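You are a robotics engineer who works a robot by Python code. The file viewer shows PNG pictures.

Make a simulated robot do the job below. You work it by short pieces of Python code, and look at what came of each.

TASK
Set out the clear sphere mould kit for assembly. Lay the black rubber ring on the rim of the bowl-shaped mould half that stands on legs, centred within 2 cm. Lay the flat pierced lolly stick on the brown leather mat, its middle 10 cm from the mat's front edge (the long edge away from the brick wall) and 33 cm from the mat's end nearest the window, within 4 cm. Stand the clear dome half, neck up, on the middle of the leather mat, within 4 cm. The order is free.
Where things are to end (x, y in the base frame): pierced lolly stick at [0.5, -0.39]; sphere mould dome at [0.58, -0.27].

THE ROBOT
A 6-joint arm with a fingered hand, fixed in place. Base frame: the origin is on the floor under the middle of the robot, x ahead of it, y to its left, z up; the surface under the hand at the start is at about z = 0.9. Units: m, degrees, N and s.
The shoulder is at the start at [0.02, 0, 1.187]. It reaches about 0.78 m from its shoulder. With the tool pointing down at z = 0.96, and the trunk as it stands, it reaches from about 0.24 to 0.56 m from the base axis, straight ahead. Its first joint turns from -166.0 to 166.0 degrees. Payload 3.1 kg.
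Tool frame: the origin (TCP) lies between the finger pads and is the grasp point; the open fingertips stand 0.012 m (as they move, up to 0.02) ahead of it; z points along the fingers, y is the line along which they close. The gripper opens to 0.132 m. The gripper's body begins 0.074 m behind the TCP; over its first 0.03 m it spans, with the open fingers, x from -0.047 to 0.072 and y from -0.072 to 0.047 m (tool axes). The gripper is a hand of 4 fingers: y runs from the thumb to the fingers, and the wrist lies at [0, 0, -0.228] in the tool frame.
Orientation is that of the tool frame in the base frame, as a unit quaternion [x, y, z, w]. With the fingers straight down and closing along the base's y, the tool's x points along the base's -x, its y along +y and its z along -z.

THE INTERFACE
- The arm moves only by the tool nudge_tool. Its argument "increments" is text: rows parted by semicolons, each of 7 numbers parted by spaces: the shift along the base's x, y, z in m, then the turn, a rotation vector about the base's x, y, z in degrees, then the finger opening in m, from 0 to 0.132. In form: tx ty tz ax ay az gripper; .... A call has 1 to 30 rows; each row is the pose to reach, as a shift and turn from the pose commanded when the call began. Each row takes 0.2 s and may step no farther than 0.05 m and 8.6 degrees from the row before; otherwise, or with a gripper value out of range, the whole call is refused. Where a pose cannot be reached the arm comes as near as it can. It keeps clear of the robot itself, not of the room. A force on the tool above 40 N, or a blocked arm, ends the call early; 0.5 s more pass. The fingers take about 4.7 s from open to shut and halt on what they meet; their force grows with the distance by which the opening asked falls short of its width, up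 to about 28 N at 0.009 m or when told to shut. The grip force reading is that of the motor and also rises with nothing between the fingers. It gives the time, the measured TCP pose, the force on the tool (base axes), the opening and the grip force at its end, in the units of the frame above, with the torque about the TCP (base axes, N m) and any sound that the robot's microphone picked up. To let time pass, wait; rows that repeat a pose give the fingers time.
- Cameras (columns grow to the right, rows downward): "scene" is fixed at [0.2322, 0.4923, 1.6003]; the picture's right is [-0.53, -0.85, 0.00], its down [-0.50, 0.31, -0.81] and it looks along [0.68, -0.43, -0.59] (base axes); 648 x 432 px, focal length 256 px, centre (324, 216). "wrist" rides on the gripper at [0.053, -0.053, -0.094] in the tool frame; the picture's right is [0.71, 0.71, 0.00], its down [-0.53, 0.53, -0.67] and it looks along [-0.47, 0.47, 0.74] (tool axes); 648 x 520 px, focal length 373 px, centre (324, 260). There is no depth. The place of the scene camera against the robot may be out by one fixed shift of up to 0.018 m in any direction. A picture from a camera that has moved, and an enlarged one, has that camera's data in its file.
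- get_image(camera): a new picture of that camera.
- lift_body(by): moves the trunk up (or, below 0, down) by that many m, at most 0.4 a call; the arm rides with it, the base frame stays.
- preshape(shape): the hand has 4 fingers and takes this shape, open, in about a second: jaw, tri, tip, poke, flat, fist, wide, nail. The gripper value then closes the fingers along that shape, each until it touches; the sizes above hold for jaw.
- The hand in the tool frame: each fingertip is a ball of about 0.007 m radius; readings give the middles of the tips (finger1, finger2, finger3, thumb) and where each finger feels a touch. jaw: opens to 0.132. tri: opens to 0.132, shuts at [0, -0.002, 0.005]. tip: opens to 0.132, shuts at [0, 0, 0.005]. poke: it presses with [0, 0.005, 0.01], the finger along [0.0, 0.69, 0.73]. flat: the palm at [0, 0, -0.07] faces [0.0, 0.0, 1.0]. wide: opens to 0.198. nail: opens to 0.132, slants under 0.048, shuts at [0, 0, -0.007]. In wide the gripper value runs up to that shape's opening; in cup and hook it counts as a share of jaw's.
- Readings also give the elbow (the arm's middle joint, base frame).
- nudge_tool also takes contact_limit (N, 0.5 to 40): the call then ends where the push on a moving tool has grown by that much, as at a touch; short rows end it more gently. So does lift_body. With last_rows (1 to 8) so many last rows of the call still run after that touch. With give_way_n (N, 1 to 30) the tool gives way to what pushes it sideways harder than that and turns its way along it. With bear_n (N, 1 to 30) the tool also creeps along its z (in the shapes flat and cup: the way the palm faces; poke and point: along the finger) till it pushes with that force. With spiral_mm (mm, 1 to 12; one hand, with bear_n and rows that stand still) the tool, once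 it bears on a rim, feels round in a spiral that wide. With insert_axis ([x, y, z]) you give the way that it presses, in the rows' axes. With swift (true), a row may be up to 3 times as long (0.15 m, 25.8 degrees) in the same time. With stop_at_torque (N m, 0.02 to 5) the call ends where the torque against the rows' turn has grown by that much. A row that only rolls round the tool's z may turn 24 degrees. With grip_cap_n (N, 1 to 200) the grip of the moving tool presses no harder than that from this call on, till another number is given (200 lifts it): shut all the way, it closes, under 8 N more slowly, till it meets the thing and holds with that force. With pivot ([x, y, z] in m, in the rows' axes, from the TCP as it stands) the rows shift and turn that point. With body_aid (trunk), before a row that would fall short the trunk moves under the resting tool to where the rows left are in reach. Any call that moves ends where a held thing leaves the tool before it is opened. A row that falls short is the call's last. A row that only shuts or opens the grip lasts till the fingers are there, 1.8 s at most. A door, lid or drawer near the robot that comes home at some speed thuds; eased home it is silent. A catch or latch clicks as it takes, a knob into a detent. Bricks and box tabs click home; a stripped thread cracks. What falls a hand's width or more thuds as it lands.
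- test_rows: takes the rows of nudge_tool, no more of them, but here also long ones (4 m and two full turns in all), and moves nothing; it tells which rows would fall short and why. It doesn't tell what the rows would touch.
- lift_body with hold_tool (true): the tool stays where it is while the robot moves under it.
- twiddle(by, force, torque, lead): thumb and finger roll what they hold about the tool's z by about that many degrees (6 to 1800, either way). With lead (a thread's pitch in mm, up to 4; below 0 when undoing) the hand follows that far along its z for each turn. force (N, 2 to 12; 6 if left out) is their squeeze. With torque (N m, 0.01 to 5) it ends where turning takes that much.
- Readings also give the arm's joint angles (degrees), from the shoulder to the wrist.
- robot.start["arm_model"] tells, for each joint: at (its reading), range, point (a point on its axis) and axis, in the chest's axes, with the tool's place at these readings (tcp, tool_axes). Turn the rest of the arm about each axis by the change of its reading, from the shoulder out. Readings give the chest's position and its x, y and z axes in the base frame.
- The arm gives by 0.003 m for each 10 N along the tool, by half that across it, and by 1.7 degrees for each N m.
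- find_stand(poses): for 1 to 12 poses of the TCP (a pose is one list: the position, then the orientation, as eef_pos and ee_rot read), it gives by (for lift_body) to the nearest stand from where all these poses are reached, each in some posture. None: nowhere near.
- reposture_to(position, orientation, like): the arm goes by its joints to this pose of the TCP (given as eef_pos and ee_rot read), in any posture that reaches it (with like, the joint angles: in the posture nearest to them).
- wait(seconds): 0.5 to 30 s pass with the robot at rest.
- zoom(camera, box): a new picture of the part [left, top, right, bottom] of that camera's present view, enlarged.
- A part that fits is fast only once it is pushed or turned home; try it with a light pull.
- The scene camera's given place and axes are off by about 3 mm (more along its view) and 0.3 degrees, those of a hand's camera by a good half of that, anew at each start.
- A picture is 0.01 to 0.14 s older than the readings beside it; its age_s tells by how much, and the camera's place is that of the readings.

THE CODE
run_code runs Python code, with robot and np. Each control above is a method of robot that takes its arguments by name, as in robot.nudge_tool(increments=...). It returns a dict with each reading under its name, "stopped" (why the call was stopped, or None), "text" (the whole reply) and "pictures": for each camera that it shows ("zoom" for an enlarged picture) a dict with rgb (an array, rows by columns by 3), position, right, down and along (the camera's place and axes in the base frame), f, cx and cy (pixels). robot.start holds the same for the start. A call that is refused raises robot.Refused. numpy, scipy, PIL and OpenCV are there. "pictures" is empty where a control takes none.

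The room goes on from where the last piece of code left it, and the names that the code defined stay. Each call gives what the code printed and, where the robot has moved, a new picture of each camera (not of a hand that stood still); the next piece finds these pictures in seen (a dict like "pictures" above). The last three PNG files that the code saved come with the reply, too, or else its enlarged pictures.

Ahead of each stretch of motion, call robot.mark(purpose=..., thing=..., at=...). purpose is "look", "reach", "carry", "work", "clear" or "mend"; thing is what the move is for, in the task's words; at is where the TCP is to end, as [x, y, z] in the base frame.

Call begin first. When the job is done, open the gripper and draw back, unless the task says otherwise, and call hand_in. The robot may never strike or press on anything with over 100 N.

Request:
begin()

```text
The code runs in /workdir/runs/start0.
clock: 0.0
eef_pos: [0.4569, 0.007, 1.2071]
ee_rot: [0.0, 1.0, 0.0, -0.001]
force: [-0.4, 0.3, 0.0]
wrist_torque: [-0.05, -0.01, 0.02]
opening: 0.1319
finger_force: 0.2
shape: jaw
fingertips: [[0.0726, 0.0004, 0.0048], [-0.0004, 0.0719, 0.0057], [-0.0724, 0.0002, 0.0051], [-0.0001, -0.072, 0.005]]
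joint angles: [-0.8, 29.4, 0.0, 61.9, 0.0, 88.7, -89.2]
elbow: [0.1821, 0.0008, 1.412]
trunk travel left (down, up): [-0.311, 0.074]
chest position: [0.0007, -0.0006, 1.1856]
chest axes: [[1.0, 0.0, -0.0012], [0.0, 1.0, -0.0007], [0.0012, 0.0007, 1.0]]
at 0 s; pictures: scene, wrist
```

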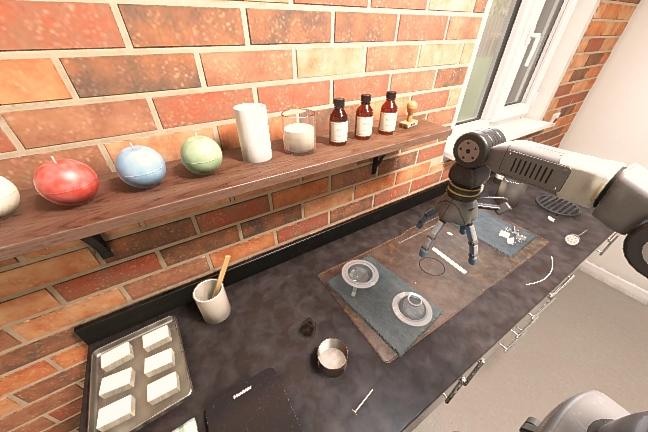

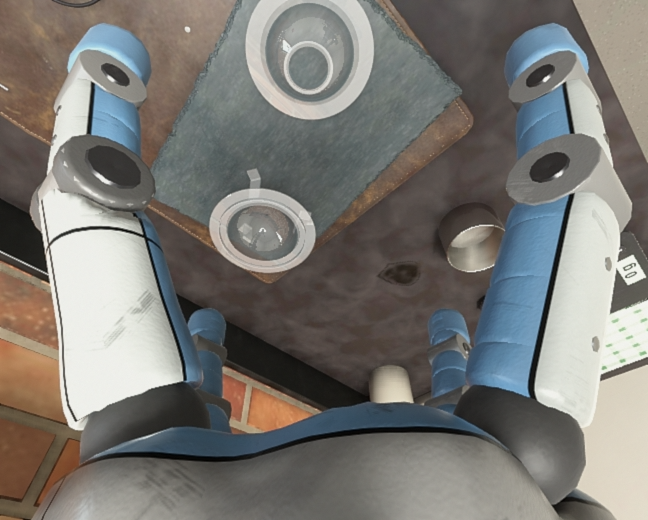

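```python
from PIL import Image
import json
print({k:v for k,v in robot.start.items() if k not in('pictures',)})
for k,p in robot.start['pictures'].items():
    print(k,{a:b for a,b in p.items() if a!='rgb'})
z=robot.zoom(camera='scene',box=[310,200,550,370])
p=z['pictures']['zoom'];print({a:b for a,b in p.items() if a!='rgb'},p['rgb'].shape)
Z0=p
z=robot.zoom(camera='scene',box=[390,215,498,287]);Z1=z['pictures']['zoom']
z=robot.zoom(camera='scene',box=[335,255,443,333]);Z2=z['pictures']['zoom']
```

```text
{'stopped': None, 'text': 'clock: 0.0\neef_pos: [0.4569, 0.007, 1.2071]\nee_rot: [0.0, 1.0, 0.0, -0.001]\nforce: [-0.4, 0.3, 0.0]\nwrist_torque: [-0.05, -0.01, 0.02]\nopening: 0.1319\nfinger_force: 0.2\nshape: jaw\nfingertips: [[0.0726, 0.0004, 0.0048], [-0.0004, 0.0719, 0.0057], [-0.0724, 0.0002, 0.0051], [-0.0001, -0.072, 0.005]]\njoint angles: [-0.8, 29.4, 0.0, 61.9, 0.0, 88.7, -89.2]\nelbow: [0.1821, 0.0008, 1.412]\ntrunk travel left (down, up): [-0.311, 0.074]\nchest position: [0.0007, -0.0006, 1.1856]\nchest axes: [[1.0, 0.0, -0.0012], [0.0, 1.0, -0.0007], [0.0012, 0.0007, 1.0]]', 'clock': 0.0, 'eef_pos': [0.4569, 0.007, 1.2071], 'ee_rot': [0.0, 1.0, 0.0, -0.001], 'force': [-0.4, 0.3, 0.0], 'wrist_torque': [-0.05, -0.01, 0.02], 'opening': 0.1319, 'finger_force': 0.2, 'shape': 'jaw', 'fingertips': [[0.0726, 0.0004, 0.0048], [-0.0004, 0.0719, 0.0057], [-0.0724, 0.0002, 0.0051], [-0.0001, -0.072, 0.005]], 'joint angles': [-0.8, 29.4, 0.0, 61.9, 0.0, 88.7, -89.2], 'elbow': [0.1821, 0.0008, 1.412], 'trunk travel left (down, up)': [-0.311, 0.074], 'chest position': [0.0007, -0.0006, 1.1856], 'chest axes': [[1.0, 0.0, -0.0012], [0.0, 1.0, -0.0007], [0.0012, 0.0007, 1.0]], 'arm_model': {'at': [-0.81, 29.4, 0.0, 61.87, 0.0, 88.71, -89.19], 'range': [[-164.0, 164.0], [-84.0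, 118.0], [0.0, 0.0], [2.0, 147.0], [-164.0, 164.0], [-115.0, 115.0], [-172.0, 172.0]], 'point': [[0.0187, -0.0008, -0.1504], [0.0186, -0.0009, 0.0007], [0.0589, -0.0004, 0.0726], [0.1824, 0.0013, 0.2237], [0.2696, 0.0025, 0.2555], [0.4533, 0.0051, 0.2517], [0.4534, 0.0052, 0.1817]], 'axis': [[0.0012, 0.0007, -1.0], [-0.0142, 0.9999, 0.0007], [0.0, 0.0, 0.0], [-0.0142, 0.9999, 0.0007], [0.9997, 0.0142, -0.021], [-0.0142, 0.9999, 0.0007], [0.0014, 0.0007, -1.0]], 'slides': [False, False, False, False, False, False, False], 'tcp': [0.4537, 0.0053, 0.0238], 'tool_axes': [[-1.0, -0.0001, -0.0014], [-0.0001, 1.0, 0.0007], [0.0014, 0.0007, -1.0]]}}
scene {'position': array([0.2322, 0.4923, 1.6003]), 'right': array([-0.5317, -0.8469,  0.    ]), 'down': array([-0.5013,  0.3147, -0.806 ]), 'along': array([ 0.6826, -0.4286, -0.5919]), 'f': 256.3, 'cx': 324.0, 'cy': 216.0, 'age_s': 0.047}
wrist {'position': array([ 0.4023, -0.0454,  1.3021]), 'right': array([-7.068e-01,  7.074e-01,  6.000e-04]), 'down': array([0.5275, 0.5264, 0.6668]), 'along': array([ 0.4714,  0.4717, -0.7452]), 'f': 373.1, 'cx': 324.0, 'cy': 260.0, 'age_s': 0.055}
{'position': array([0.2322, 0.4923, 1.6003]), 'right': array([-0.5317, -0.8469,  0.    ]), 'down': array([-0.5013,  0.3147, -0.806 ]), 'along': array([ 0.6826, -0.4286, -0.5919]), 'f': 651.4, 'cx': 54.6, 'cy': 40.7, 'age_s': 0.047} (432, 648, 3)
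at 0 s; pictures: 002_zoom.png, 003_zoom.png, 004_zoom.png
```

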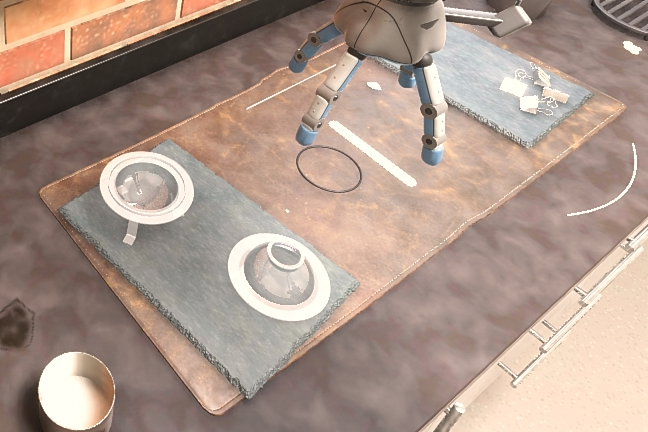

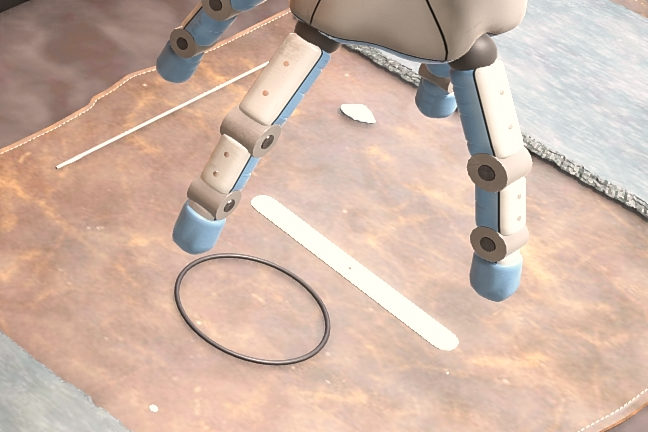

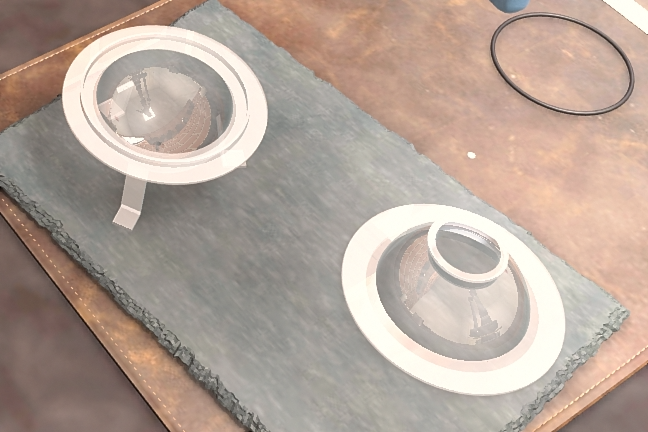

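```python
W0=robot.start['pictures']['wrist'];S0=robot.start['pictures']['scene']
def ray(p,u,v):
    d=np.array(p['along'])+np.array(p['right'])*(u-p['cx'])/p['f']+np.array(p['down'])*(v-p['cy'])/p['f']
    return np.array(p['position']),d/np.linalg.norm(d)
def onz(p,u,v,z):
    o,d=ray(p,u,v);return o+d*(z-o[2])/d[2]
def proj(p,X):
    d=np.array(X)-p['position'];zz=d@p['along']
    return np.stack([p['cx']+p['f']*(d@p['right'])/zz,p['cy']+p['f']*(d@p['down'])/zz],-1)
def tri(*obs):
    A=np.zeros((3,3));b=np.zeros(3)
    for p,u,v in obs:
        o,d=ray(p,u,v);M=np.eye(3)-np.outer(d,d);A+=M;b+=M@o
    X=np.linalg.solve(A,b)
    return X,[np.round(proj(p,X)-[u,v],1) for p,u,v in obs]
np.set_printoptions(precision=4,suppress=True)
WZ1=robot.zoom(camera='wrist',box=[230,0,392,130])['pictures']['zoom']
WZ2=robot.zoom(camera='wrist',box=[180,160,342,290])['pictures']['zoom']
WZ3=robot.zoom(camera='wrist',box=[360,40,522,170])['pictures']['zoom']
for n,(u,v) in dict(ring=(252,309),stickA=(254,198),stickB=(456,347),hole=(350,268)).items():
    print(n,onz(Z1,u,v,0.903))
for n,(u,v) in dict(m1=(38,190),m2=(213,418),m3=(628,104)).items():
    print(n,onz(Z0,u,v,0.903))
```

```text
ring [ 0.5664 -0.1797  0.903 ]
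stickA [ 0.6302 -0.2601  0.903 ]
stickB [ 0.4827 -0.2569  0.903 ]
hole [ 0.5566 -0.2591  0.903 ]
m1 [0.7541 0.1916 0.903 ]
m2 [0.4054 0.1944 0.903 ]
m3 [ 0.4048 -0.6974  0.903 ]
at 0 s; pictures: 005_zoom.png, 006_zoom.png, 007_zoom.png
```

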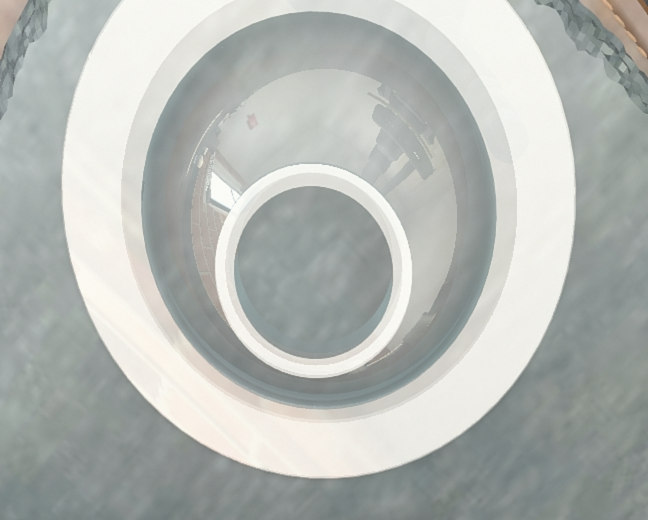

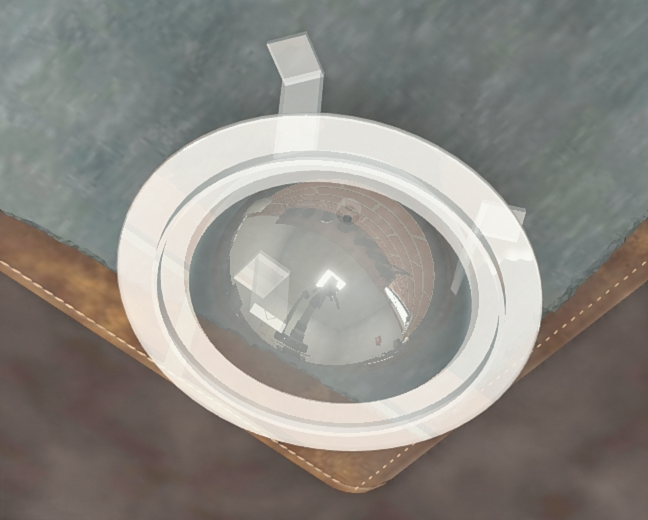

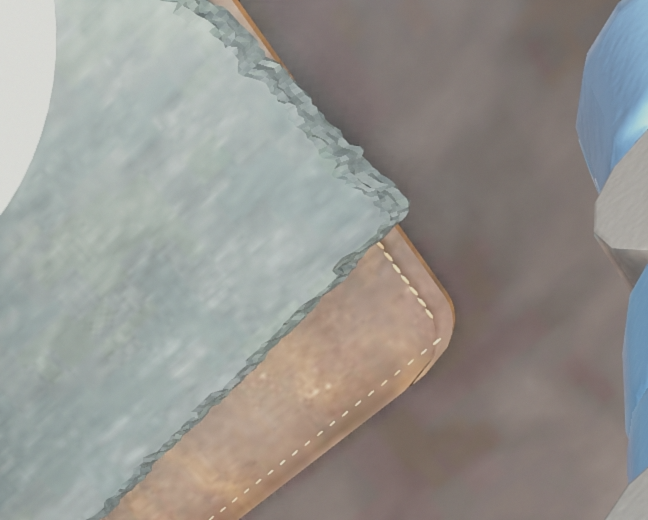

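```python
from scipy.spatial.transform import Rotation as Rot
s=robot.start
R=Rot.from_quat(s['ee_rot']).as_matrix()
for t in s['fingertips']:
    X=np.array(s['eef_pos'])+R@t;print(X,proj(Z1,X))
print('speck',tri((Z2,471,155),(W0,187.5,29.5)))
print('speck',tri((Z1,154,408),(W0,187.5,29.5)))
print('neck',tri((Z2,468,251),(WZ1,313.5,270.5)))
print('bowl',tri((Z2,165,105),(WZ2,330,283)))
print('corner2',tri((Z0,215,414),(WZ3,453,330)))
print('corner1',tri((Z0,40,191),(WZ2,355,491)))
print(onz(WZ3,453,330,.903),onz(WZ2,355,491,.903),onz(W0,187.5,29.5,.903),onz(Z2,471,155,.903))
Z3=robot.zoom(camera='scene',box=[460,200,568,272])['pictures']['zoom']
Z4=robot.zoom(camera='scene',box=[410,240,482,288])['pictures']['zoom']
WZ4=robot.zoom(camera='wrist',box=[20,0,220,160])['pictures']['zoom']
```

```text
[0.3843 0.0074 1.2024] [530.9957 264.1176]
[0.4573 0.0789 1.2014] [229.0709 219.1598]
[0.5293 0.0072 1.2019] [205.4827  52.513 ]
[ 0.457  -0.065   1.2021] [467.1323  86.5195]
speck (array([ 0.5512, -0.0855,  0.8851]), [array([3.8, 3.9]), array([-1.5,  3.1])])
speck (array([ 0.5509, -0.0855,  0.8855]), [array([3.9, 4. ]), array([-1.4,  2.9])])
neck (array([0.4813, 0.0117, 0.9422]), [array([5.1, 4.6]), array([-7.7, 14.2])])
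bowl (array([0.6444, 0.0928, 0.9515]), [array([1.2, 2.4]), array([-3.1,  4.1])])
corner2 (array([0.4044, 0.186 , 0.8958]), [array([3.8, 3.5]), array([-11.5,  15.1])])
corner1 (array([0.7568, 0.1864, 0.8933]), [array([0.3, 0.8]), array([-1.9,  2.6])])
[0.4    0.1805 0.903 ] [0.7468 0.1806 0.903 ] [ 0.5416 -0.0841  0.903 ] [ 0.5465 -0.0714  0.903 ]
at 0 s; pictures: 008_zoom.png, 009_zoom.png, 010_zoom.png
```

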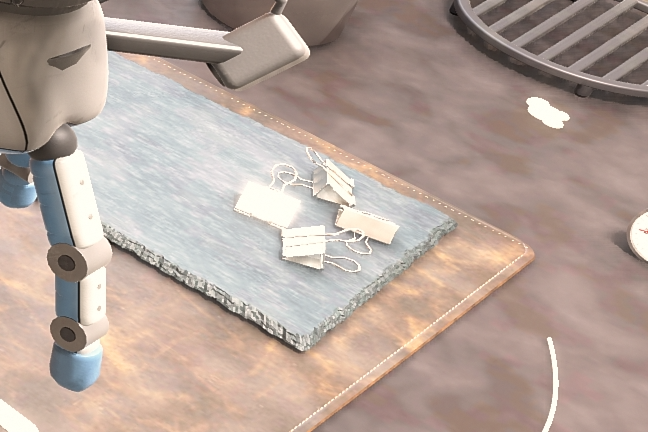

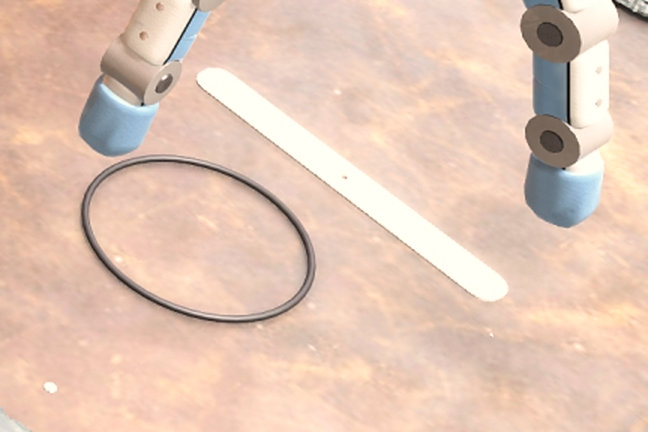

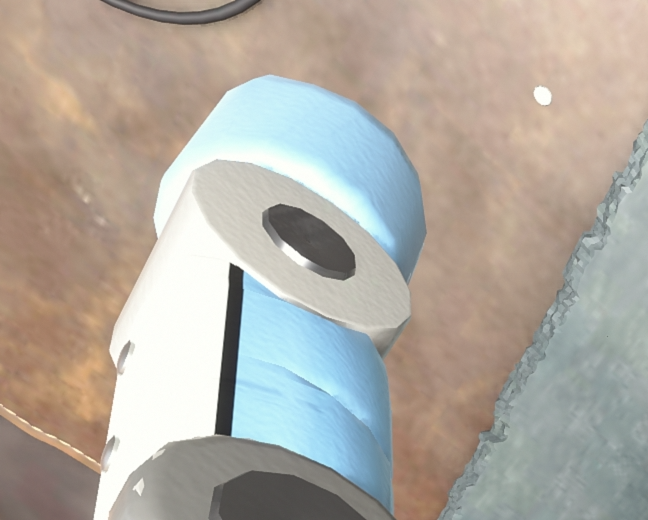

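```python
from scipy.optimize import least_squares
def sh(p,d):
    q=dict(p);q['position']=np.array(p['position'])+d;return q
tips=[np.array(s['eef_pos'])+R@t for t in s['fingertips']]
tp=[(496,279),(197,233),(176,64),(436,99)]
pairs=[((Z2,471,155),(WZ4,542,96)),((Z0,215,414),(WZ3,453,330)),((Z0,40,191),(WZ2,355,491))]
def res(x):
    d=x[:3];r=[]
    for X,t in zip(tips,tp): r+=list((proj(sh(Z1,d),X)-t)/3)
    for a,b in pairs:
        r+=list((onz(sh(a[0],d),a[1],a[2],x[3])-onz(*b,x[3]))[:2]/0.002)
    return r
o=least_squares(res,[0,0,0,.903]);print(o.x,np.round(o.fun,1))
D=o.x[:3];zm=o.x[3]
for n,(u,v) in dict(ring=(252,309),stickA=(254,198),stickB=(456,347),hole=(350,268),chip=(358,113)).items():
    print(n,onz(sh(Z1,D),u,v,zm))
for n,(u,v) in dict(m1=(38,190),m2=(213,418),m3=(628,104)).items():
    print(n,onz(sh(Z0,D),u,v,zm))
print('slate2',onz(sh(Z3,D),303,351,zm),onz(sh(Z3,D),107,243,zm),'mat end',onz(sh(Z3,D),530,245,zm),onz(sh(Z3,D),160,58,zm))
print('neck',tri((sh(Z2,D),468,251),(WZ1,313.5,270.5)))
print('bowl',tri((sh(Z2,D),165,105),(WZ2,330,283)))
def circ(obs,x0):
    def f(x):
        r=[]
        for p,pts in obs:
            for u,v in pts:
                r.append(np.linalg.norm(onz(p,u,v,x[2])[:2]-x[:2])-x[3])
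        return np.array(r)*1000
    o=least_squares(f,x0);return o.x,np.round(o.fun,1)
print('bowl flange',circ([(sh(Z2,D),[(63,93),(148,25),(268,120),(180,184)]),(WZ2,[(118,262),(320,113),(542,305),(340,450)])],[.64,.09,.95,.05]))
print('dome flange',circ([(sh(Z2,D),[(342,275),(420,204),(565,322),(485,395)]),(WZ1,[(62,190),(575,190),(320,478),(123,0),(512,0)])],[.48,.01,.91,.05]))
print('neck',circ([(sh(Z2,D),[(428,242),(460,218),(509,260),(476,284)]),(WZ1,[(216,270),(313,163),(412,270),(314,378)])],[.48,.01,.95,.02]))
for u,v in [(82,212),(165,155),(316,263),(235,323)]: print(onz(sh(Z4,D),u,v,zm))
```

```text
[-0.0049 -0.0112  0.0045  0.9066] [-0.3 -0.7 -0.7 -0.5 -0.1 -0.1 -0.  -0.4  0.7  0.2  1.3  0.   1.6  0. ]
ring [ 0.562  -0.1918  0.9066]
stickA [ 0.6258 -0.2723  0.9066]
stickB [ 0.4782 -0.2691  0.9066]
hole [ 0.5522 -0.2713  0.9066]
chip [ 0.6444 -0.4046  0.9066]
m1 [0.7499 0.18   0.9066]
m2 [0.4007 0.1828 0.9066]
m3 [ 0.4001 -0.7102  0.9066]
slate2 [ 0.4319 -0.4742  0.9066] [ 0.5567 -0.4654  0.9066] mat end [ 0.4031 -0.7062  0.9066] [ 0.6638 -0.7077  0.9066]
neck (array([0.4752, 0.0086, 0.9578]), [array([0.8, 0.7]), array([-1. ,  2.2])])
bowl (array([0.6341, 0.0872, 0.9655]), [array([0.8, 1.5]), array([-2. ,  2.8])])
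bowl flange (array([0.6336, 0.0883, 0.9715, 0.0591]), array([ 0.2,  1.2, -0.7, -0.5, -1. ,  1. ,  0.5, -0.7]))
dome flange (array([0.4752, 0.0091, 0.9195, 0.0591]), array([ 0.5,  0.7, -1.2, -0.5, -0.3,  0.1, -0.9,  0.2,  1.4]))
neck (array([0.4752, 0.0091, 0.9591, 0.0207]), array([ 0.1, -0.1, -0.2, -0.3, -0.1,  0.4,  0.1,  0. ]))
[ 0.5967 -0.1635  0.9066]
[ 0.6004 -0.2183  0.9066]
[ 0.5283 -0.221   0.9066]
[ 0.5252 -0.1682  0.9066]
at 0 s; pictures: none, as the robot has not moved
```

```python
robot.mark(purpose='reach',thing='pierced lolly stick',at=[0.53,-0.27,0.91])
r=robot.preshape(shape='nail');print(r['text'])
R0=np.array([[-1,0,0],[0,1,0],[0,0,-1.]])
def ori(yaw=0,tilt=0,az=None):
    # yaw about z, then lean so that fingers point outward along azimuth az
    az=yaw if az is None else az
    a=np.radians(az);ax=np.array([np.sin(a),-np.cos(a),0])
    return Rot.from_rotvec(ax*np.radians(tilt))*Rot.from_euler('z',yaw,degrees=True)*Rot.from_matrix(R0)
for x,t in [(0.49,0),(0.5,0),(0.51,5),(0.52,8),(0.53,10),(0.55,15),(0.55,18)]:
    q=ori(0,t).as_quat()
    print(x,t,robot.find_stand(poses=[[x,-0.27,0.905]+list(q)])['text'])
```

```text
clock: 0.9
eef_pos: [0.4569, 0.0068, 1.2069]
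ee_rot: [0.0, 1.0, -0.001, -0.001]
force: [-1.3, -0.2, 0.2]
wrist_torque: [0.01, -0.02, -0.01]
opening: 0.132
finger_force: 0.1
shape: nail
fingertips: [[0.0937, -0.0005, -0.0085], [-0.0004, 0.0719, 0.0057], [-0.0937, -0.0001, -0.0083], [-0.0001, -0.072, 0.005]]
joint angles: [-0.8, 29.5, 0.0, 61.8, 0.0, 88.8, -89.2]
elbow: [0.1818, 0.0004, 1.4079]
trunk travel left (down, up): [-0.311, 0.074]
chest position: [0.0008, -0.0006, 1.1856]
chest axes: [[1.0, 0.0, -0.0012], [0.0, 1.0, -0.0007], [0.0012, 0.0007, 1.0]]
0.49 0 by: None
0.5 0 by: None
0.51 5 by: None
0.52 8 by: None
0.53 10 by: None
0.55 15 by: None
0.55 18 by: None
at 1 s; pictures: scene, wrist
```

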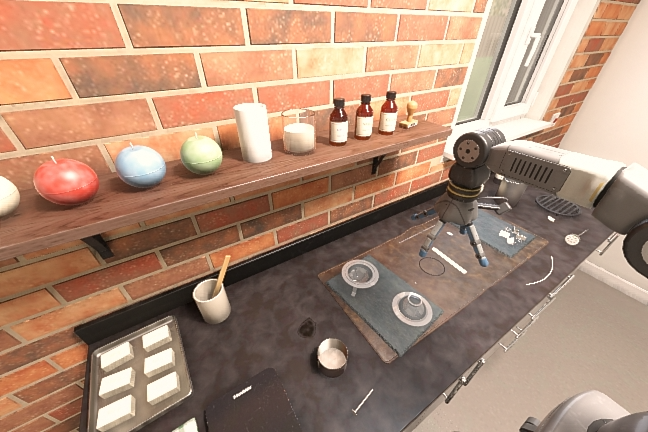

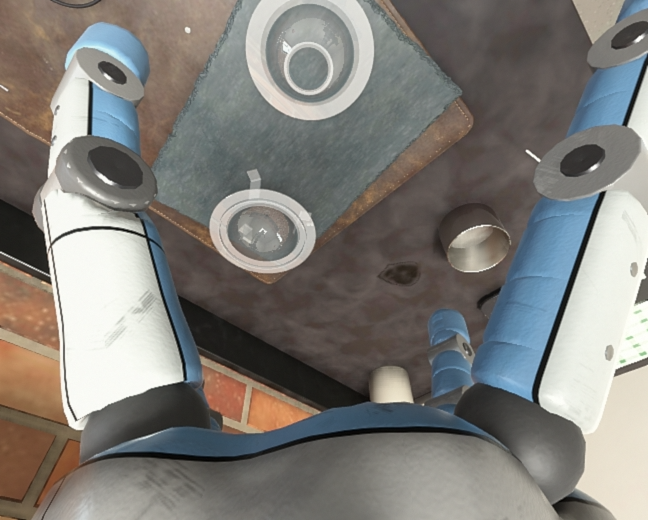

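```python
CP=np.array([0.4569,0.007,1.2071]);CR=Rot.from_quat([0,1,0,0])
def row(P,Rr,g):
    return ' '.join('%.5f'%v for v in list(np.array(P)-CP)+list((Rr*CR.inv()).as_rotvec(degrees=True))+[g])
print(ori(0,15).as_matrix())
for x,t in [(0.45,0),(0.47,0),(0.48,0),(0.49,0),(0.5,0),(0.51,0),(0.51,5),(0.52,8),(0.55,15),(0.55,20),(0.55,30)]:
    q=ori(0,t)
    print(x,t,robot.find_stand(poses=[[x,-0.27,0.91]+list(q.as_quat())])['text'], '|',robot.test_rows(increments=row([x,-0.27,0.91],q,0.03))['text'])
```

```text
[[-0.9659  0.      0.2588]
 [ 0.      1.      0.    ]
 [-0.2588  0.     -0.9659]]
0.45 0 by: 0.0 | every row is in reach
fingertips at the last pose, as now bent (base frame): [[0.354, -0.271, 0.92], [0.448, -0.199, 0.907], [0.542, -0.271, 0.92], [0.448, -0.344, 0.907]]
0.47 0 by: None | every row is in reach
fingertips at the last pose, as now bent (base frame): [[0.374, -0.271, 0.92], [0.468, -0.199, 0.907], [0.562, -0.271, 0.92], [0.468, -0.344, 0.907]]
0.48 0 by: None | every row is in reach
fingertips at the last pose, as now bent (base frame): [[0.384, -0.271, 0.92], [0.478, -0.199, 0.907], [0.572, -0.271, 0.92], [0.478, -0.344, 0.907]]
0.49 0 by: None | every row is in reach
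fingertips at the last pose, as now bent (base frame): [[0.394, -0.271, 0.92], [0.488, -0.199, 0.907], [0.582, -0.271, 0.92], [0.488, -0.344, 0.907]]
0.5 0 by: None | would fall short: row 1 (row 1: the arm is stretched; short by 0.005 m and 0.0 degrees; the last pose is in reach with the trunk moved by -0.05 m; with body_aid the robot looks for a place from which the rows are in reach)
fingertips at the last pose, as now bent (base frame): [[0.404, -0.271, 0.92], [0.498, -0.199, 0.907], [0.592, -0.271, 0.92], [0.498, -0.344, 0.907]]
0.51 0 by: None | would fall short: row 1 (row 1: the arm is stretched; short by 0.022 m and 0.0 degrees; no clear posture reaches the last pose from here; it does with the tool turned by [0.0, -15.0, 0.0] degrees about the base axes; with body_aid the robot looks for a place from which the rows are in reach)
fingertips at the last pose, as now bent (base frame): [[0.414, -0.271, 0.92], [0.508, -0.199, 0.907], [0.602, -0.271, 0.92], [0.508, -0.344, 0.907]]
0.51 5 by: None | every row is in reach
fingertips at the last pose, as now bent (base frame): [[0.414, -0.271, 0.912], [0.509, -0.199, 0.907], [0.601, -0.271, 0.928], [0.509, -0.344, 0.907]]
0.52 8 by: None | every row is in reach
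fingertips at the last pose, as now bent (base frame): [[0.424, -0.271, 0.907], [0.519, -0.199, 0.907], [0.61, -0.271, 0.933], [0.519, -0.344, 0.907]]
0.55 15 by: None | every row is in reach
fingertips at the last pose, as now bent (base frame): [[0.456, -0.271, 0.895], [0.55, -0.199, 0.907], [0.637, -0.271, 0.944], [0.55, -0.344, 0.907]]
0.55 20 by: None | every row is in reach
fingertips at the last pose, as now bent (base frame): [[0.457, -0.271, 0.887], [0.55, -0.199, 0.907], [0.634, -0.271, 0.952], [0.55, -0.344, 0.907]]
0.55 30 by: -0.1 | every row is in reach
fingertips at the last pose, as now bent (base frame): [[0.463, -0.271, 0.872], [0.551, -0.199, 0.908], [0.626, -0.271, 0.966], [0.551, -0.344, 0.908]]
at 1 s; pictures: scene, wrist
```

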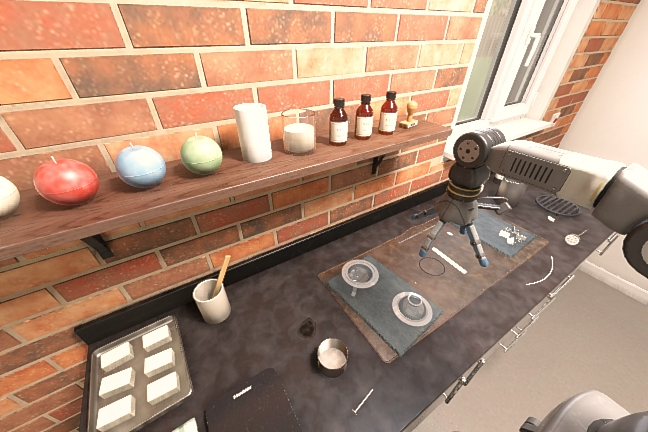

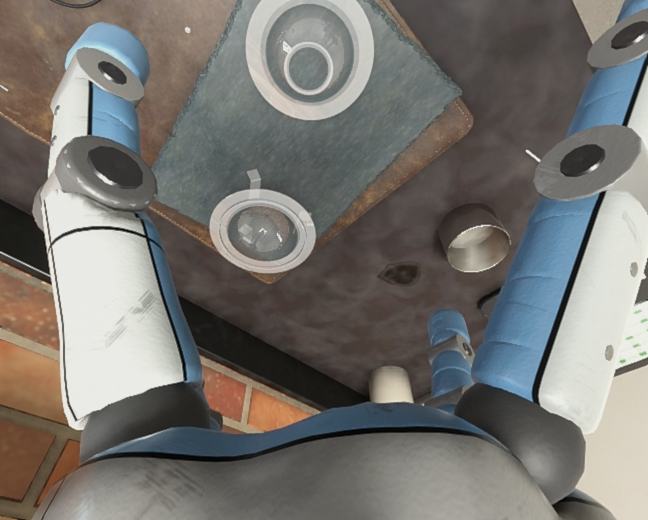

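```python
from scipy.spatial.transform import Slerp
from scipy.interpolate import PchipInterpolator
G=0.132
def plan(wps,n=None,vmax=0.04,amax=7):
    # wps: list of (P,R,g); smooth path from the commanded pose
    Ps=np.array([CP]+[w[0] for w in wps],float);Rs=[CR]+[w[1] for w in wps];gs=[G]+[w[2] for w in wps]
    seg=[max(np.linalg.norm(Ps[i+1]-Ps[i])/vmax,np.degrees((Rs[i+1]*Rs[i].inv()).magnitude())/amax,1e-3) for i in range(len(wps))]
    t=np.r_[0,np.cumsum(seg)]
    if n is None: n=int(min(30,max(2,np.ceil(t[-1]*1.45))))
    u=np.arange(1,n+1)/n;u=0.75*(3*u**2-2*u**3)+0.25*u;u=np.clip(u*t[-1],0,t[-1])
    P=PchipInterpolator(t,Ps)(u);Rr=Slerp(t,Rot.concatenate(Rs))(u);g=np.interp(u,t,gs)
    return [(P[i],Rr[i],g[i]) for i in range(n)]
def rows(pl): return '; '.join(row(*p) for p in pl)
def run(pl,sync=False,**kw):
    global CP,CR,G,last
    r=robot.nudge_tool(increments=rows(pl),**kw);last=r
    G=pl[-1][2]
    if r['stopped'] or sync:
        CP=np.array(r['eef_pos']);CR=pl[-1][1] if not r['stopped'] else Rot.from_quat(r['ee_rot'])
    else:
        CP=np.array(pl[-1][0]);CR=pl[-1][1]
    print('STOP',r['stopped']);print(r['text']);return r
pl=plan([([0.47,-0.2,1.08],ori(),0.028),([0.485,-0.269,0.97],ori(),0.028)],n=18)
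print(robot.test_rows(increments=rows(pl))['text'])
robot.mark(purpose='reach',thing='pierced lolly stick',at=[0.495,-0.269,0.905])
r=run(pl)
```

```text
every row is in reach
fingertips at the last pose, as now bent (base frame): [[0.389, -0.27, 0.98], [0.483, -0.198, 0.967], [0.577, -0.27, 0.98], [0.483, -0.343, 0.967]]
STOP None
clock: 5.5
eef_pos: [0.4849, -0.2682, 0.9712]
ee_rot: [0.0, 1.0, -0.001, -0.001]
force: [-0.1, 0.5, -0.2]
wrist_torque: [0.0, 0.0, 0.02]
opening: 0.0272
finger_force: 0.0
shape: nail
fingertips: [[0.096, 0.0, -0.0091], [0.0003, 0.0207, -0.0068], [-0.0973, 0.0003, -0.0089], [-0.0002, -0.0196, -0.0073]]
joint angles: [30.1, 68.7, 0.0, 39.8, -0.1, 71.5, -120.1]
elbow: [0.2531, -0.1355, 1.2557]
joints allow a turn about the tool's z of: [290.0, -50.0]
trunk travel left (down, up): [-0.311, 0.074]
chest position: [0.0021, 0.0006, 1.1853]
chest axes: [[1.0, 0.0, -0.0014], [0.0, 1.0, 0.0], [0.0014, 0.0, 1.0]]
at 6 s; pictures: scene, wrist
```

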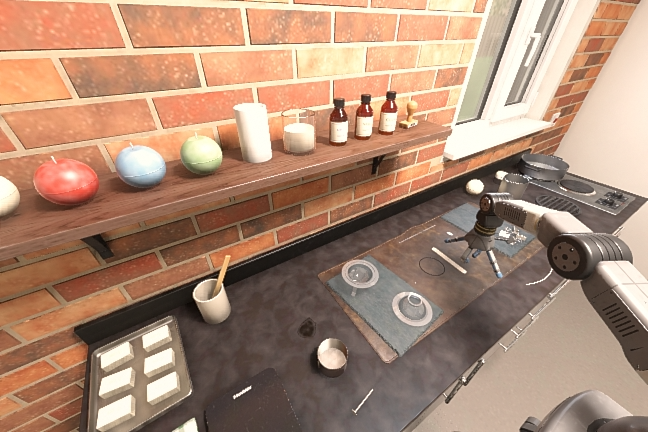

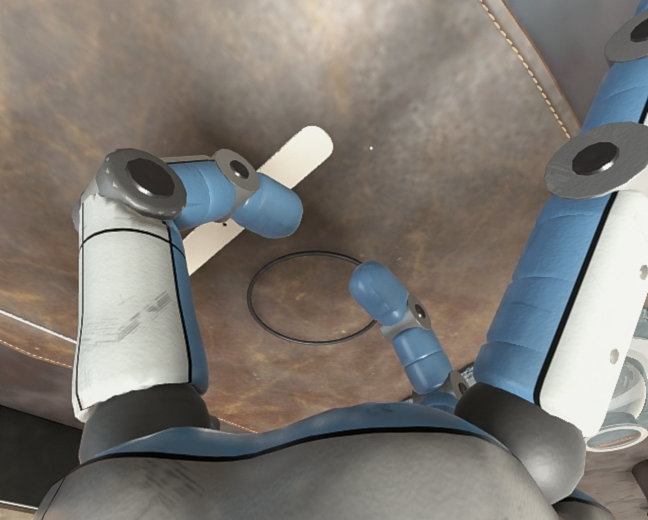

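```python
W1=seen['wrist']
A1=robot.zoom(camera='wrist',box=[180,110,380,270])['pictures']['zoom']
A2=robot.zoom(camera='wrist',box=[235,225,415,369])['pictures']['zoom']
A3=robot.zoom(camera='scene',box=[410,220,518,292])['pictures']['zoom']
```

```text
at 6 s; pictures: 046_zoom.png, 047_zoom.png, 048_zoom.png
```

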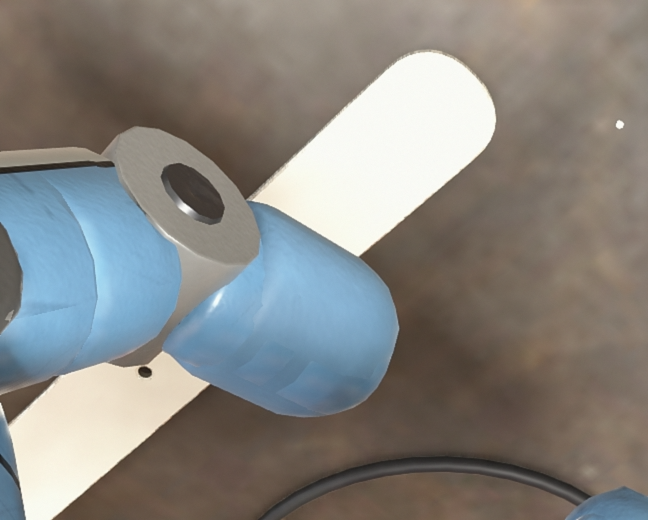

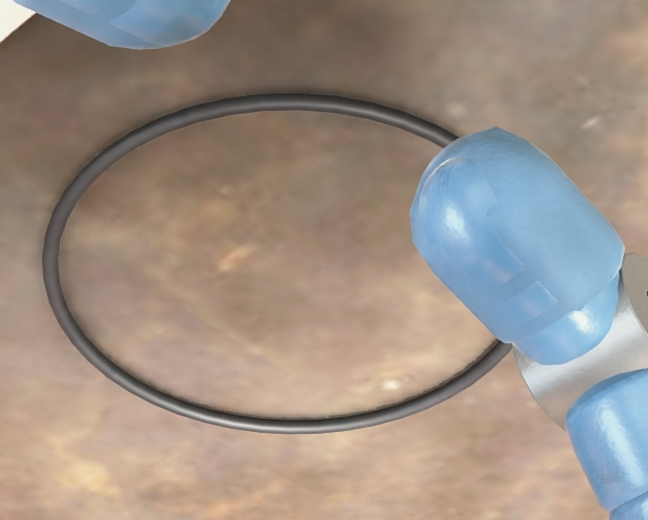

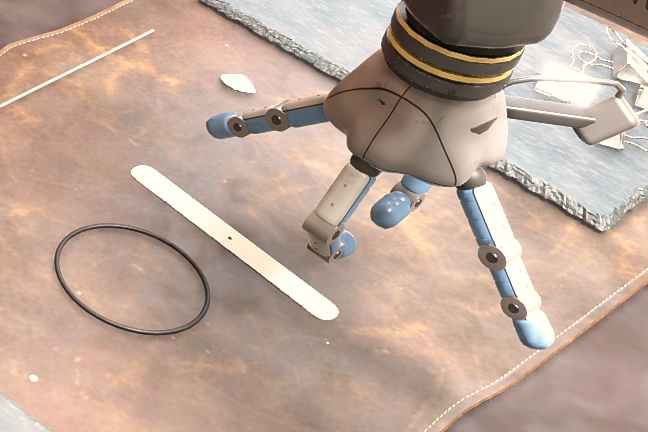

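```python
print('hole',tri((A1,145,372),(sh(A3,D),229.5,238)))
print('speck',tri((A1,620,124.5),(sh(A3,D),327.5,342.5)))
for z in (0.904,0.906,0.908):
    print(z)
    for n,(u,v) in dict(hole=(145,372),end=(472,70),e1=(390,69),e1b=(255,195),e1c=(40,396),e2=(478,156),e2b=(362,254),e2c=(60,513)).items(): print(' ',n,onz(A1,u,v,z))
rp=[(51,260),(100,162),(290,101),(440,135),(490,357),(400,411),(290,426),(150,396),(75,335)]
print(circ([(A2,rp),(sh(Z4,D),[(85,212),(160,158),(312,263),(235,319)]),(WZ4,[(185,17),(130,7),(240,5)])],[.56,-.19,.905,.043]))
print(circ([(A2,rp),(WZ4,[(185,17),(130,7),(240,5)])],[.56,-.19,.905,.043]))
print(onz(A2,43,260,.906)-onz(A2,59,260,.906))
```

```text
hole (array([ 0.5536, -0.2744,  0.9033]), [array([-1.1,  1. ]), array([0.2, 0.4])])
speck (array([ 0.4701, -0.2516,  0.9026]), [array([-1.8,  2.2]), array([0.6, 0.6])])
0.904
  hole [ 0.5528 -0.2746  0.904 ]
  end [ 0.4785 -0.2727  0.904 ]
  e1 [ 0.4864 -0.2807  0.904 ]
  e1b [ 0.5145 -0.2819  0.904 ]
  e1c [ 0.5693 -0.2842  0.904 ]
  e2 [ 0.4869 -0.2631  0.904 ]
  e2b [ 0.5108 -0.2641  0.904 ]
  e2c [ 0.5903 -0.267   0.904 ]
0.906
  hole [ 0.5512 -0.2752  0.906 ]
  end [ 0.478  -0.2733  0.906 ]
  e1 [ 0.4857 -0.2812  0.906 ]
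  e1b [ 0.5134 -0.2824  0.906 ]
  e1c [ 0.5676 -0.2846  0.906 ]
  e2 [ 0.4862 -0.2638  0.906 ]
  e2b [ 0.5098 -0.2648  0.906 ]
  e2c [ 0.5883 -0.2677  0.906 ]
0.908
  hole [ 0.5497 -0.2758  0.908 ]
  end [ 0.4774 -0.2739  0.908 ]
  e1 [ 0.485  -0.2817  0.908 ]
  e1b [ 0.5124 -0.2829  0.908 ]
  e1c [ 0.5659 -0.2851  0.908 ]
  e2 [ 0.4855 -0.2645  0.908 ]
  e2b [ 0.5088 -0.2655  0.908 ]
  e2c [ 0.5863 -0.2684  0.908 ]
(array([ 0.5644, -0.1953,  0.9033,  0.0436]), array([-0.5, -0. ,  0.1,  0.4, -0.3,  0.1, -0.4,  0. , -0.3, -0.2,  0.6,
        0.1, -0.8,  0.2, -0.2,  0.9]))
(array([ 0.5645, -0.1949,  0.9028,  0.0437]), array([-0.3,  0.1, -0. ,  0.1, -0.4,  0.2, -0.1,  0.4,  0.1, -0.2, -0.3,
        0.4]))
[ 0.002 -0.002  0.   ]
at 6 s; pictures: none, as the robot has not moved
```

```python
robot.mark(purpose='reach',thing='pierced lolly stick',at=[0.497,-0.2725,0.904])
r=robot.lift_body(by=-0.045,contact_limit=4);print(r['stopped'],r['text'])
CP=CP+[0,0,-0.045]
Rg=ori(-2.3,1.0)
pl=plan([([0.497,-0.2728,0.909],Rg,0.028)],n=5)
t=robot.test_rows(increments=rows(pl))['text'];print(t)
if t.startswith('every') and not r['stopped']:
    r=run(pl,contact_limit=3)
```

```text
None clock: 8.9
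eef_pos: [0.4843, -0.2704, 0.927]
ee_rot: [0.0, 1.0, 0.0, -0.001]
force: [-0.5, 0.8, 0.2]
wrist_torque: [0.0, -0.01, 0.01]
opening: 0.0272
finger_force: 0.1
shape: nail
fingertips: [[0.096, 0.0, -0.0091], [0.0003, 0.0207, -0.0068], [-0.0973, 0.0003, -0.0089], [-0.0002, -0.0196, -0.0073]]
joint angles: [30.2, 69.2, 0.0, 39.4, -0.1, 71.4, -120.2]
elbow: [0.2547, -0.136, 1.2106]
trunk travel left (down, up): [-0.266, 0.119]
chest position: [0.0015, -0.0005, 1.1438]
chest axes: [[1.0, 0.0, -0.0014], [0.0, 1.0, 0.0001], [0.0014, -0.0001, 1.0]]
every row is in reach
fingertips at the last pose, as now bent (base frame): [[0.4, -0.27, 0.918], [0.496, -0.252, 0.918], [0.591, -0.277, 0.921], [0.495, -0.293, 0.918]]
STOP None
clock: 10.2
eef_pos: [0.4965, -0.2734, 0.9114]
ee_rot: [0.019, 1.0, -0.001, 0.005]
force: [-0.1, 0.8, 0.0]
wrist_torque: [-0.01, 0.01, 0.02]
opening: 0.0272
finger_force: 0.0
shape: nail
fingertips: [[0.096, 0.0, -0.0091], [0.0003, 0.0207, -0.0068], [-0.0973, 0.0003, -0.0089], [-0.0002, -0.0196, -0.0073]]
joint angles: [30.0, 76.9, 0.0, 27.3, 0.2, 75.2, -117.9]
elbow: [0.2578, -0.1397, 1.1754]
joints allow a turn about the tool's z of: [290.0, -50.0]
trunk travel left (down, up): [-0.266, 0.119]
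chest position: [0.0017, -0.0005, 1.1438]
chest axes: [[1.0, 0.0, -0.0016], [0.0, 1.0, 0.0001], [0.0016, -0.0001, 1.0]]
at 10 s; pictures: scene, wrist
```

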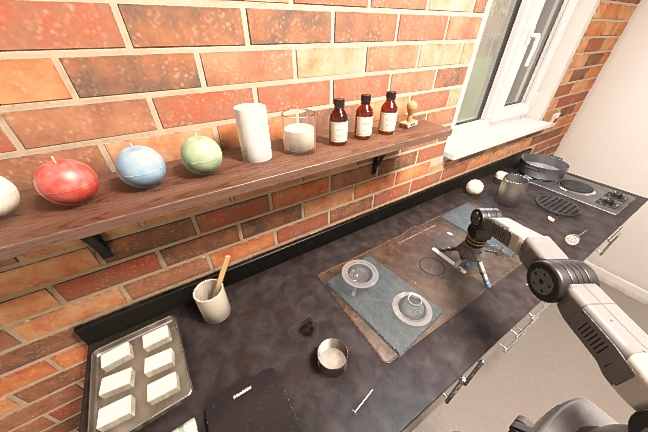

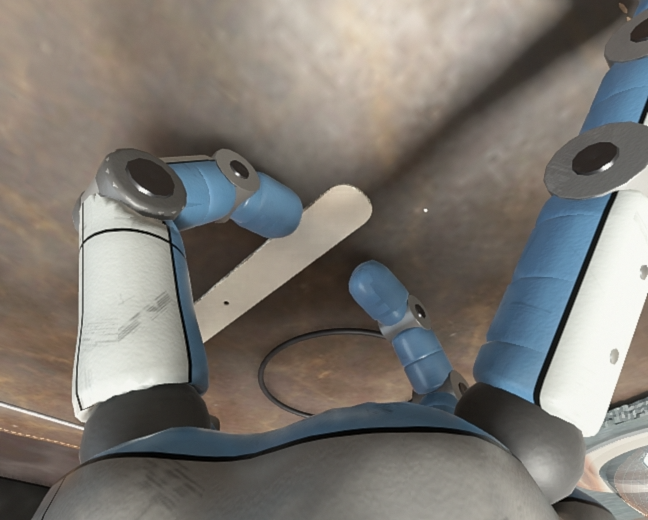

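```python
W2=seen['wrist']
print('hole',tri((A1,145,372),(W2,226.5,302.7)))
print('speck',tri((A1,620,124.5),(W2,425.5,210.3)))
Rm=Rot.from_quat(last['ee_rot']);Pm=np.array(last['eef_pos'])
for n,(u,v) in dict(end=(362,191),e1=(330,189),e1c=(205,294),e2=(366,221),e2c=(210,338)).items():
    X=onz(W2,u,v,0.904);print(n,X,Rm.inv().apply(X-Pm))
```

```text
hole (array([ 0.5568, -0.2734,  0.8988]), [array([-2. , -0.5]), array([0.8, 0.1])])
speck (array([ 0.471 , -0.2491,  0.8966]), [array([ 0.3, -0.3]), array([-0.1,  0.1])])
end [ 0.4779 -0.2744  0.904 ] [ 0.0186 -0.0017  0.0072]
e1 [ 0.4841 -0.2821  0.904 ] [ 0.0121 -0.0092  0.0073]
e1c [ 0.5527 -0.2852  0.904 ] [-0.0565 -0.0096  0.008 ]
e2 [ 0.4848 -0.2651  0.904 ] [0.0121 0.0079 0.0073]
e2c [ 0.5767 -0.2683  0.904 ] [-0.0799  0.0081  0.0082]
at 10 s; pictures: none, as the robot has not moved
```

```python
r=run([(CP,CR,0.028)]*5,sync=True,bear_n=3,grip_cap_n=5)
```

```text
STOP None
clock: 11.5
eef_pos: [0.4968, -0.2736, 0.9055]
ee_rot: [0.019, 1.0, -0.001, 0.005]
force: [-0.5, 0.1, -0.1]
mean force: [0.05, 0.03, -0.04]
wrist_torque: [-0.02, 0.02, 0.01]
opening: 0.0272
finger_force: 0.0
shape: nail
fingertips: [[0.096, 0.0, -0.0091], [0.0003, 0.0207, -0.0068], [-0.0973, 0.0003, -0.0089], [-0.0002, -0.0196, -0.0073]]
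joint angles: [30.0, 77.8, 0.0, 26.7, 0.2, 74.9, -117.9]
elbow: [0.2603, -0.1352, 1.1692]
joints allow a turn about the tool's z of: [290.0, -50.0]
trunk travel left (down, up): [-0.266, 0.119]
chest position: [0.0016, -0.0005, 1.1438]
chest axes: [[1.0, 0.0, -0.0015], [0.0, 1.0, 0.0001], [0.0015, -0.0001, 1.0]]
at 11 s; pictures: scene, wrist
```

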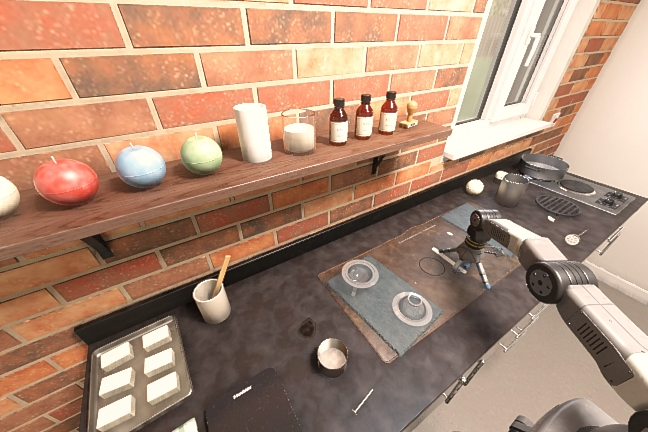

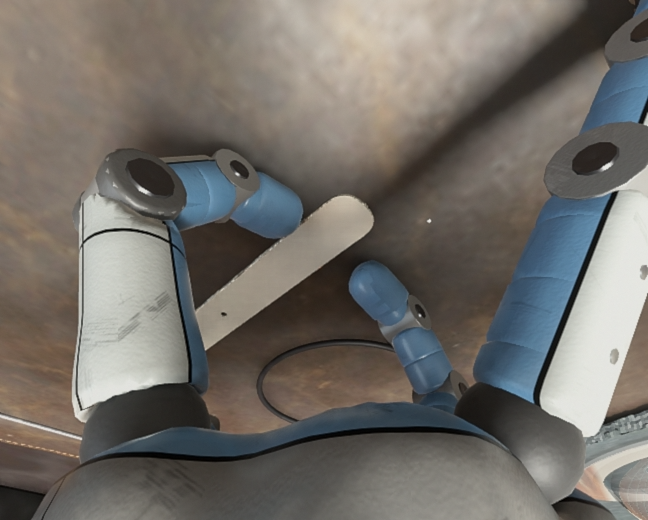

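```python
r=run([(CP,CR,0.028)]*9,sync=True,bear_n=3)
```

```text
STOP None
clock: 13.5
eef_pos: [0.4958, -0.2725, 0.9031]
ee_rot: [0.019, 1.0, -0.002, 0.006]
force: [-0.6, -0.2, 4.5]
mean force: [0.1, 0.35, 2.56]
wrist_torque: [0.04, -0.01, -0.01]
opening: 0.0279
finger_force: 0.1
shape: nail
fingertips: [[0.096, 0.0, -0.0091], [0.0002, 0.0198, -0.0073], [-0.0973, 0.0003, -0.0089], [-0.0006, -0.021, -0.0065]]
touch: [-, [0.0016, 0.0182, 0.0006], -, [0.0008, -0.0193, -0.0006]]
joint angles: [30.0, 77.8, 0.0, 27.3, 0.2, 74.2, -117.9]
elbow: [0.2603, -0.1352, 1.1692]
joints allow a turn about the tool's z of: [290.0, -50.0]
trunk travel left (down, up): [-0.266, 0.119]
chest position: [0.001, 0.0, 1.1438]
chest axes: [[1.0, 0.0, -0.001], [0.0, 1.0, -0.0003], [0.001, 0.0003, 1.0]]
at 14 s; pictures: scene, wrist
```

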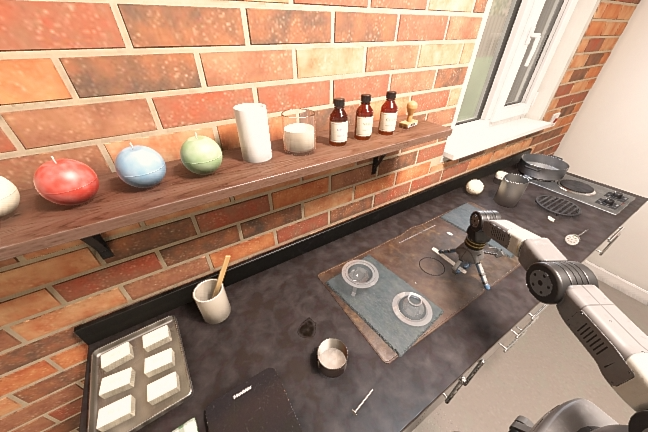

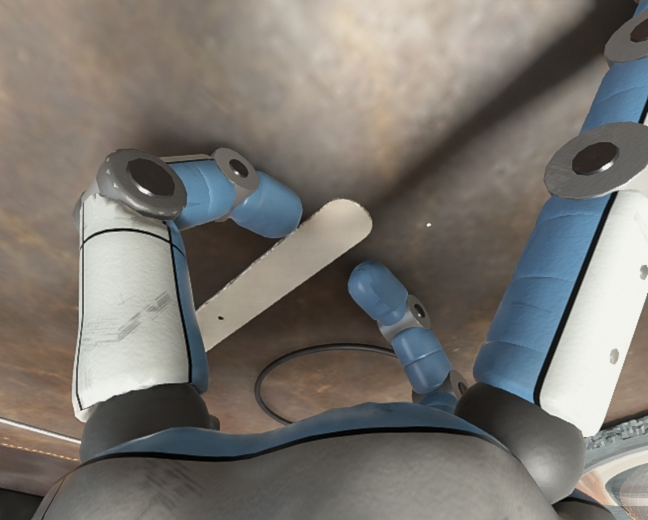

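```python
r=run([(CP,CR,0.0)]*3,sync=True,bear_n=3,grip_cap_n=5)
```

```text
STOP None
clock: 15.3
eef_pos: [0.4957, -0.2721, 0.9027]
ee_rot: [0.019, 1.0, -0.001, 0.005]
force: [-1.2, -0.4, 3.9]
mean force: [-0.62, 0.38, 3.32]
wrist_torque: [0.01, -0.01, 0.0]
opening: 0.0137
finger_force: 4.8
shape: nail
fingertips: [[0.0927, 0.0003, -0.0078], [0.0003, 0.0126, -0.0071], [-0.092, 0.0003, -0.0059], [-0.0001, -0.0141, -0.0069]]
touch: [[0.093, 0.0003, -0.0017], [0.0014, 0.0093, -0.0011], [-0.0919, 0.0005, -0.0015], [-0.0001, -0.0094, -0.001]]
joint angles: [30.0, 77.6, 0.0, 27.7, 0.2, 74.0, -117.9]
elbow: [0.2596, -0.137, 1.1703]
joints allow a turn about the tool's z of: [290.0, -50.0]
trunk travel left (down, up): [-0.266, 0.119]
chest position: [0.0011, -0.0002, 1.1438]
chest axes: [[1.0, 0.0, -0.001], [0.0, 1.0, -0.0002], [0.001, 0.0002, 1.0]]
at 15 s; pictures: scene, wrist
```

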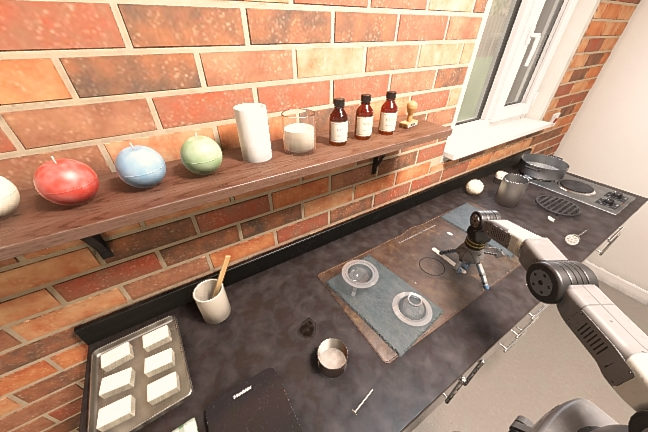

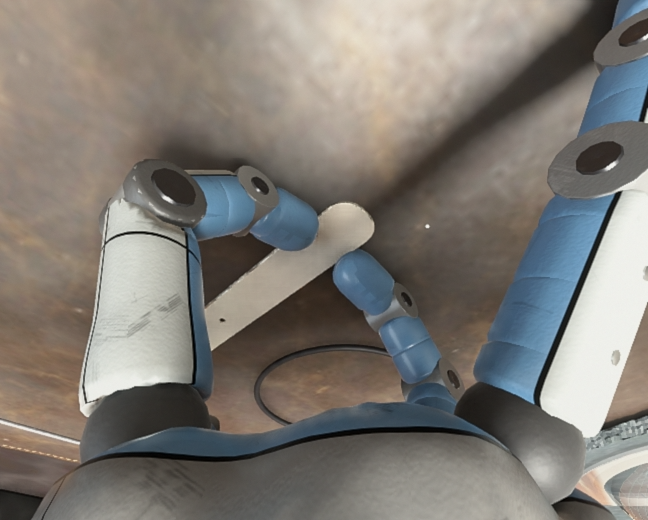

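```python
robot.mark(purpose='carry',thing='pierced lolly stick',at=[0.445,-0.365,0.905])
r=run([(CP+[0,0,d],CR,0.0) for d in (0.004,0.011,0.018,0.023)])
```

```text
STOP None
clock: 16.6
eef_pos: [0.4959, -0.2739, 0.926]
ee_rot: [0.019, 1.0, -0.001, 0.005]
force: [-0.2, -0.6, 0.0]
wrist_torque: [-0.01, -0.01, 0.01]
opening: 0.0136
finger_force: 5.0
shape: nail
fingertips: [[0.0817, 0.0001, 0.0016], [0.0003, 0.0126, -0.0071], [-0.0822, -0.0003, 0.0011], [-0.0001, -0.0141, -0.0069]]
touch: [-, [0.0008, 0.0073, -0.0017], -, [-0.0001, -0.0101, -0.0019]]
joint angles: [30.0, 74.8, 0.0, 28.7, 0.2, 75.9, -117.9]
elbow: [0.2578, -0.1384, 1.1853]
joints allow a turn about the tool's z of: [290.0, -50.0]
trunk travel left (down, up): [-0.266, 0.119]
chest position: [0.0015, -0.0005, 1.1438]
chest axes: [[1.0, 0.0, -0.0014], [0.0, 1.0, 0.0001], [0.0014, -0.0001, 1.0]]
at 17 s; pictures: scene, wrist
```

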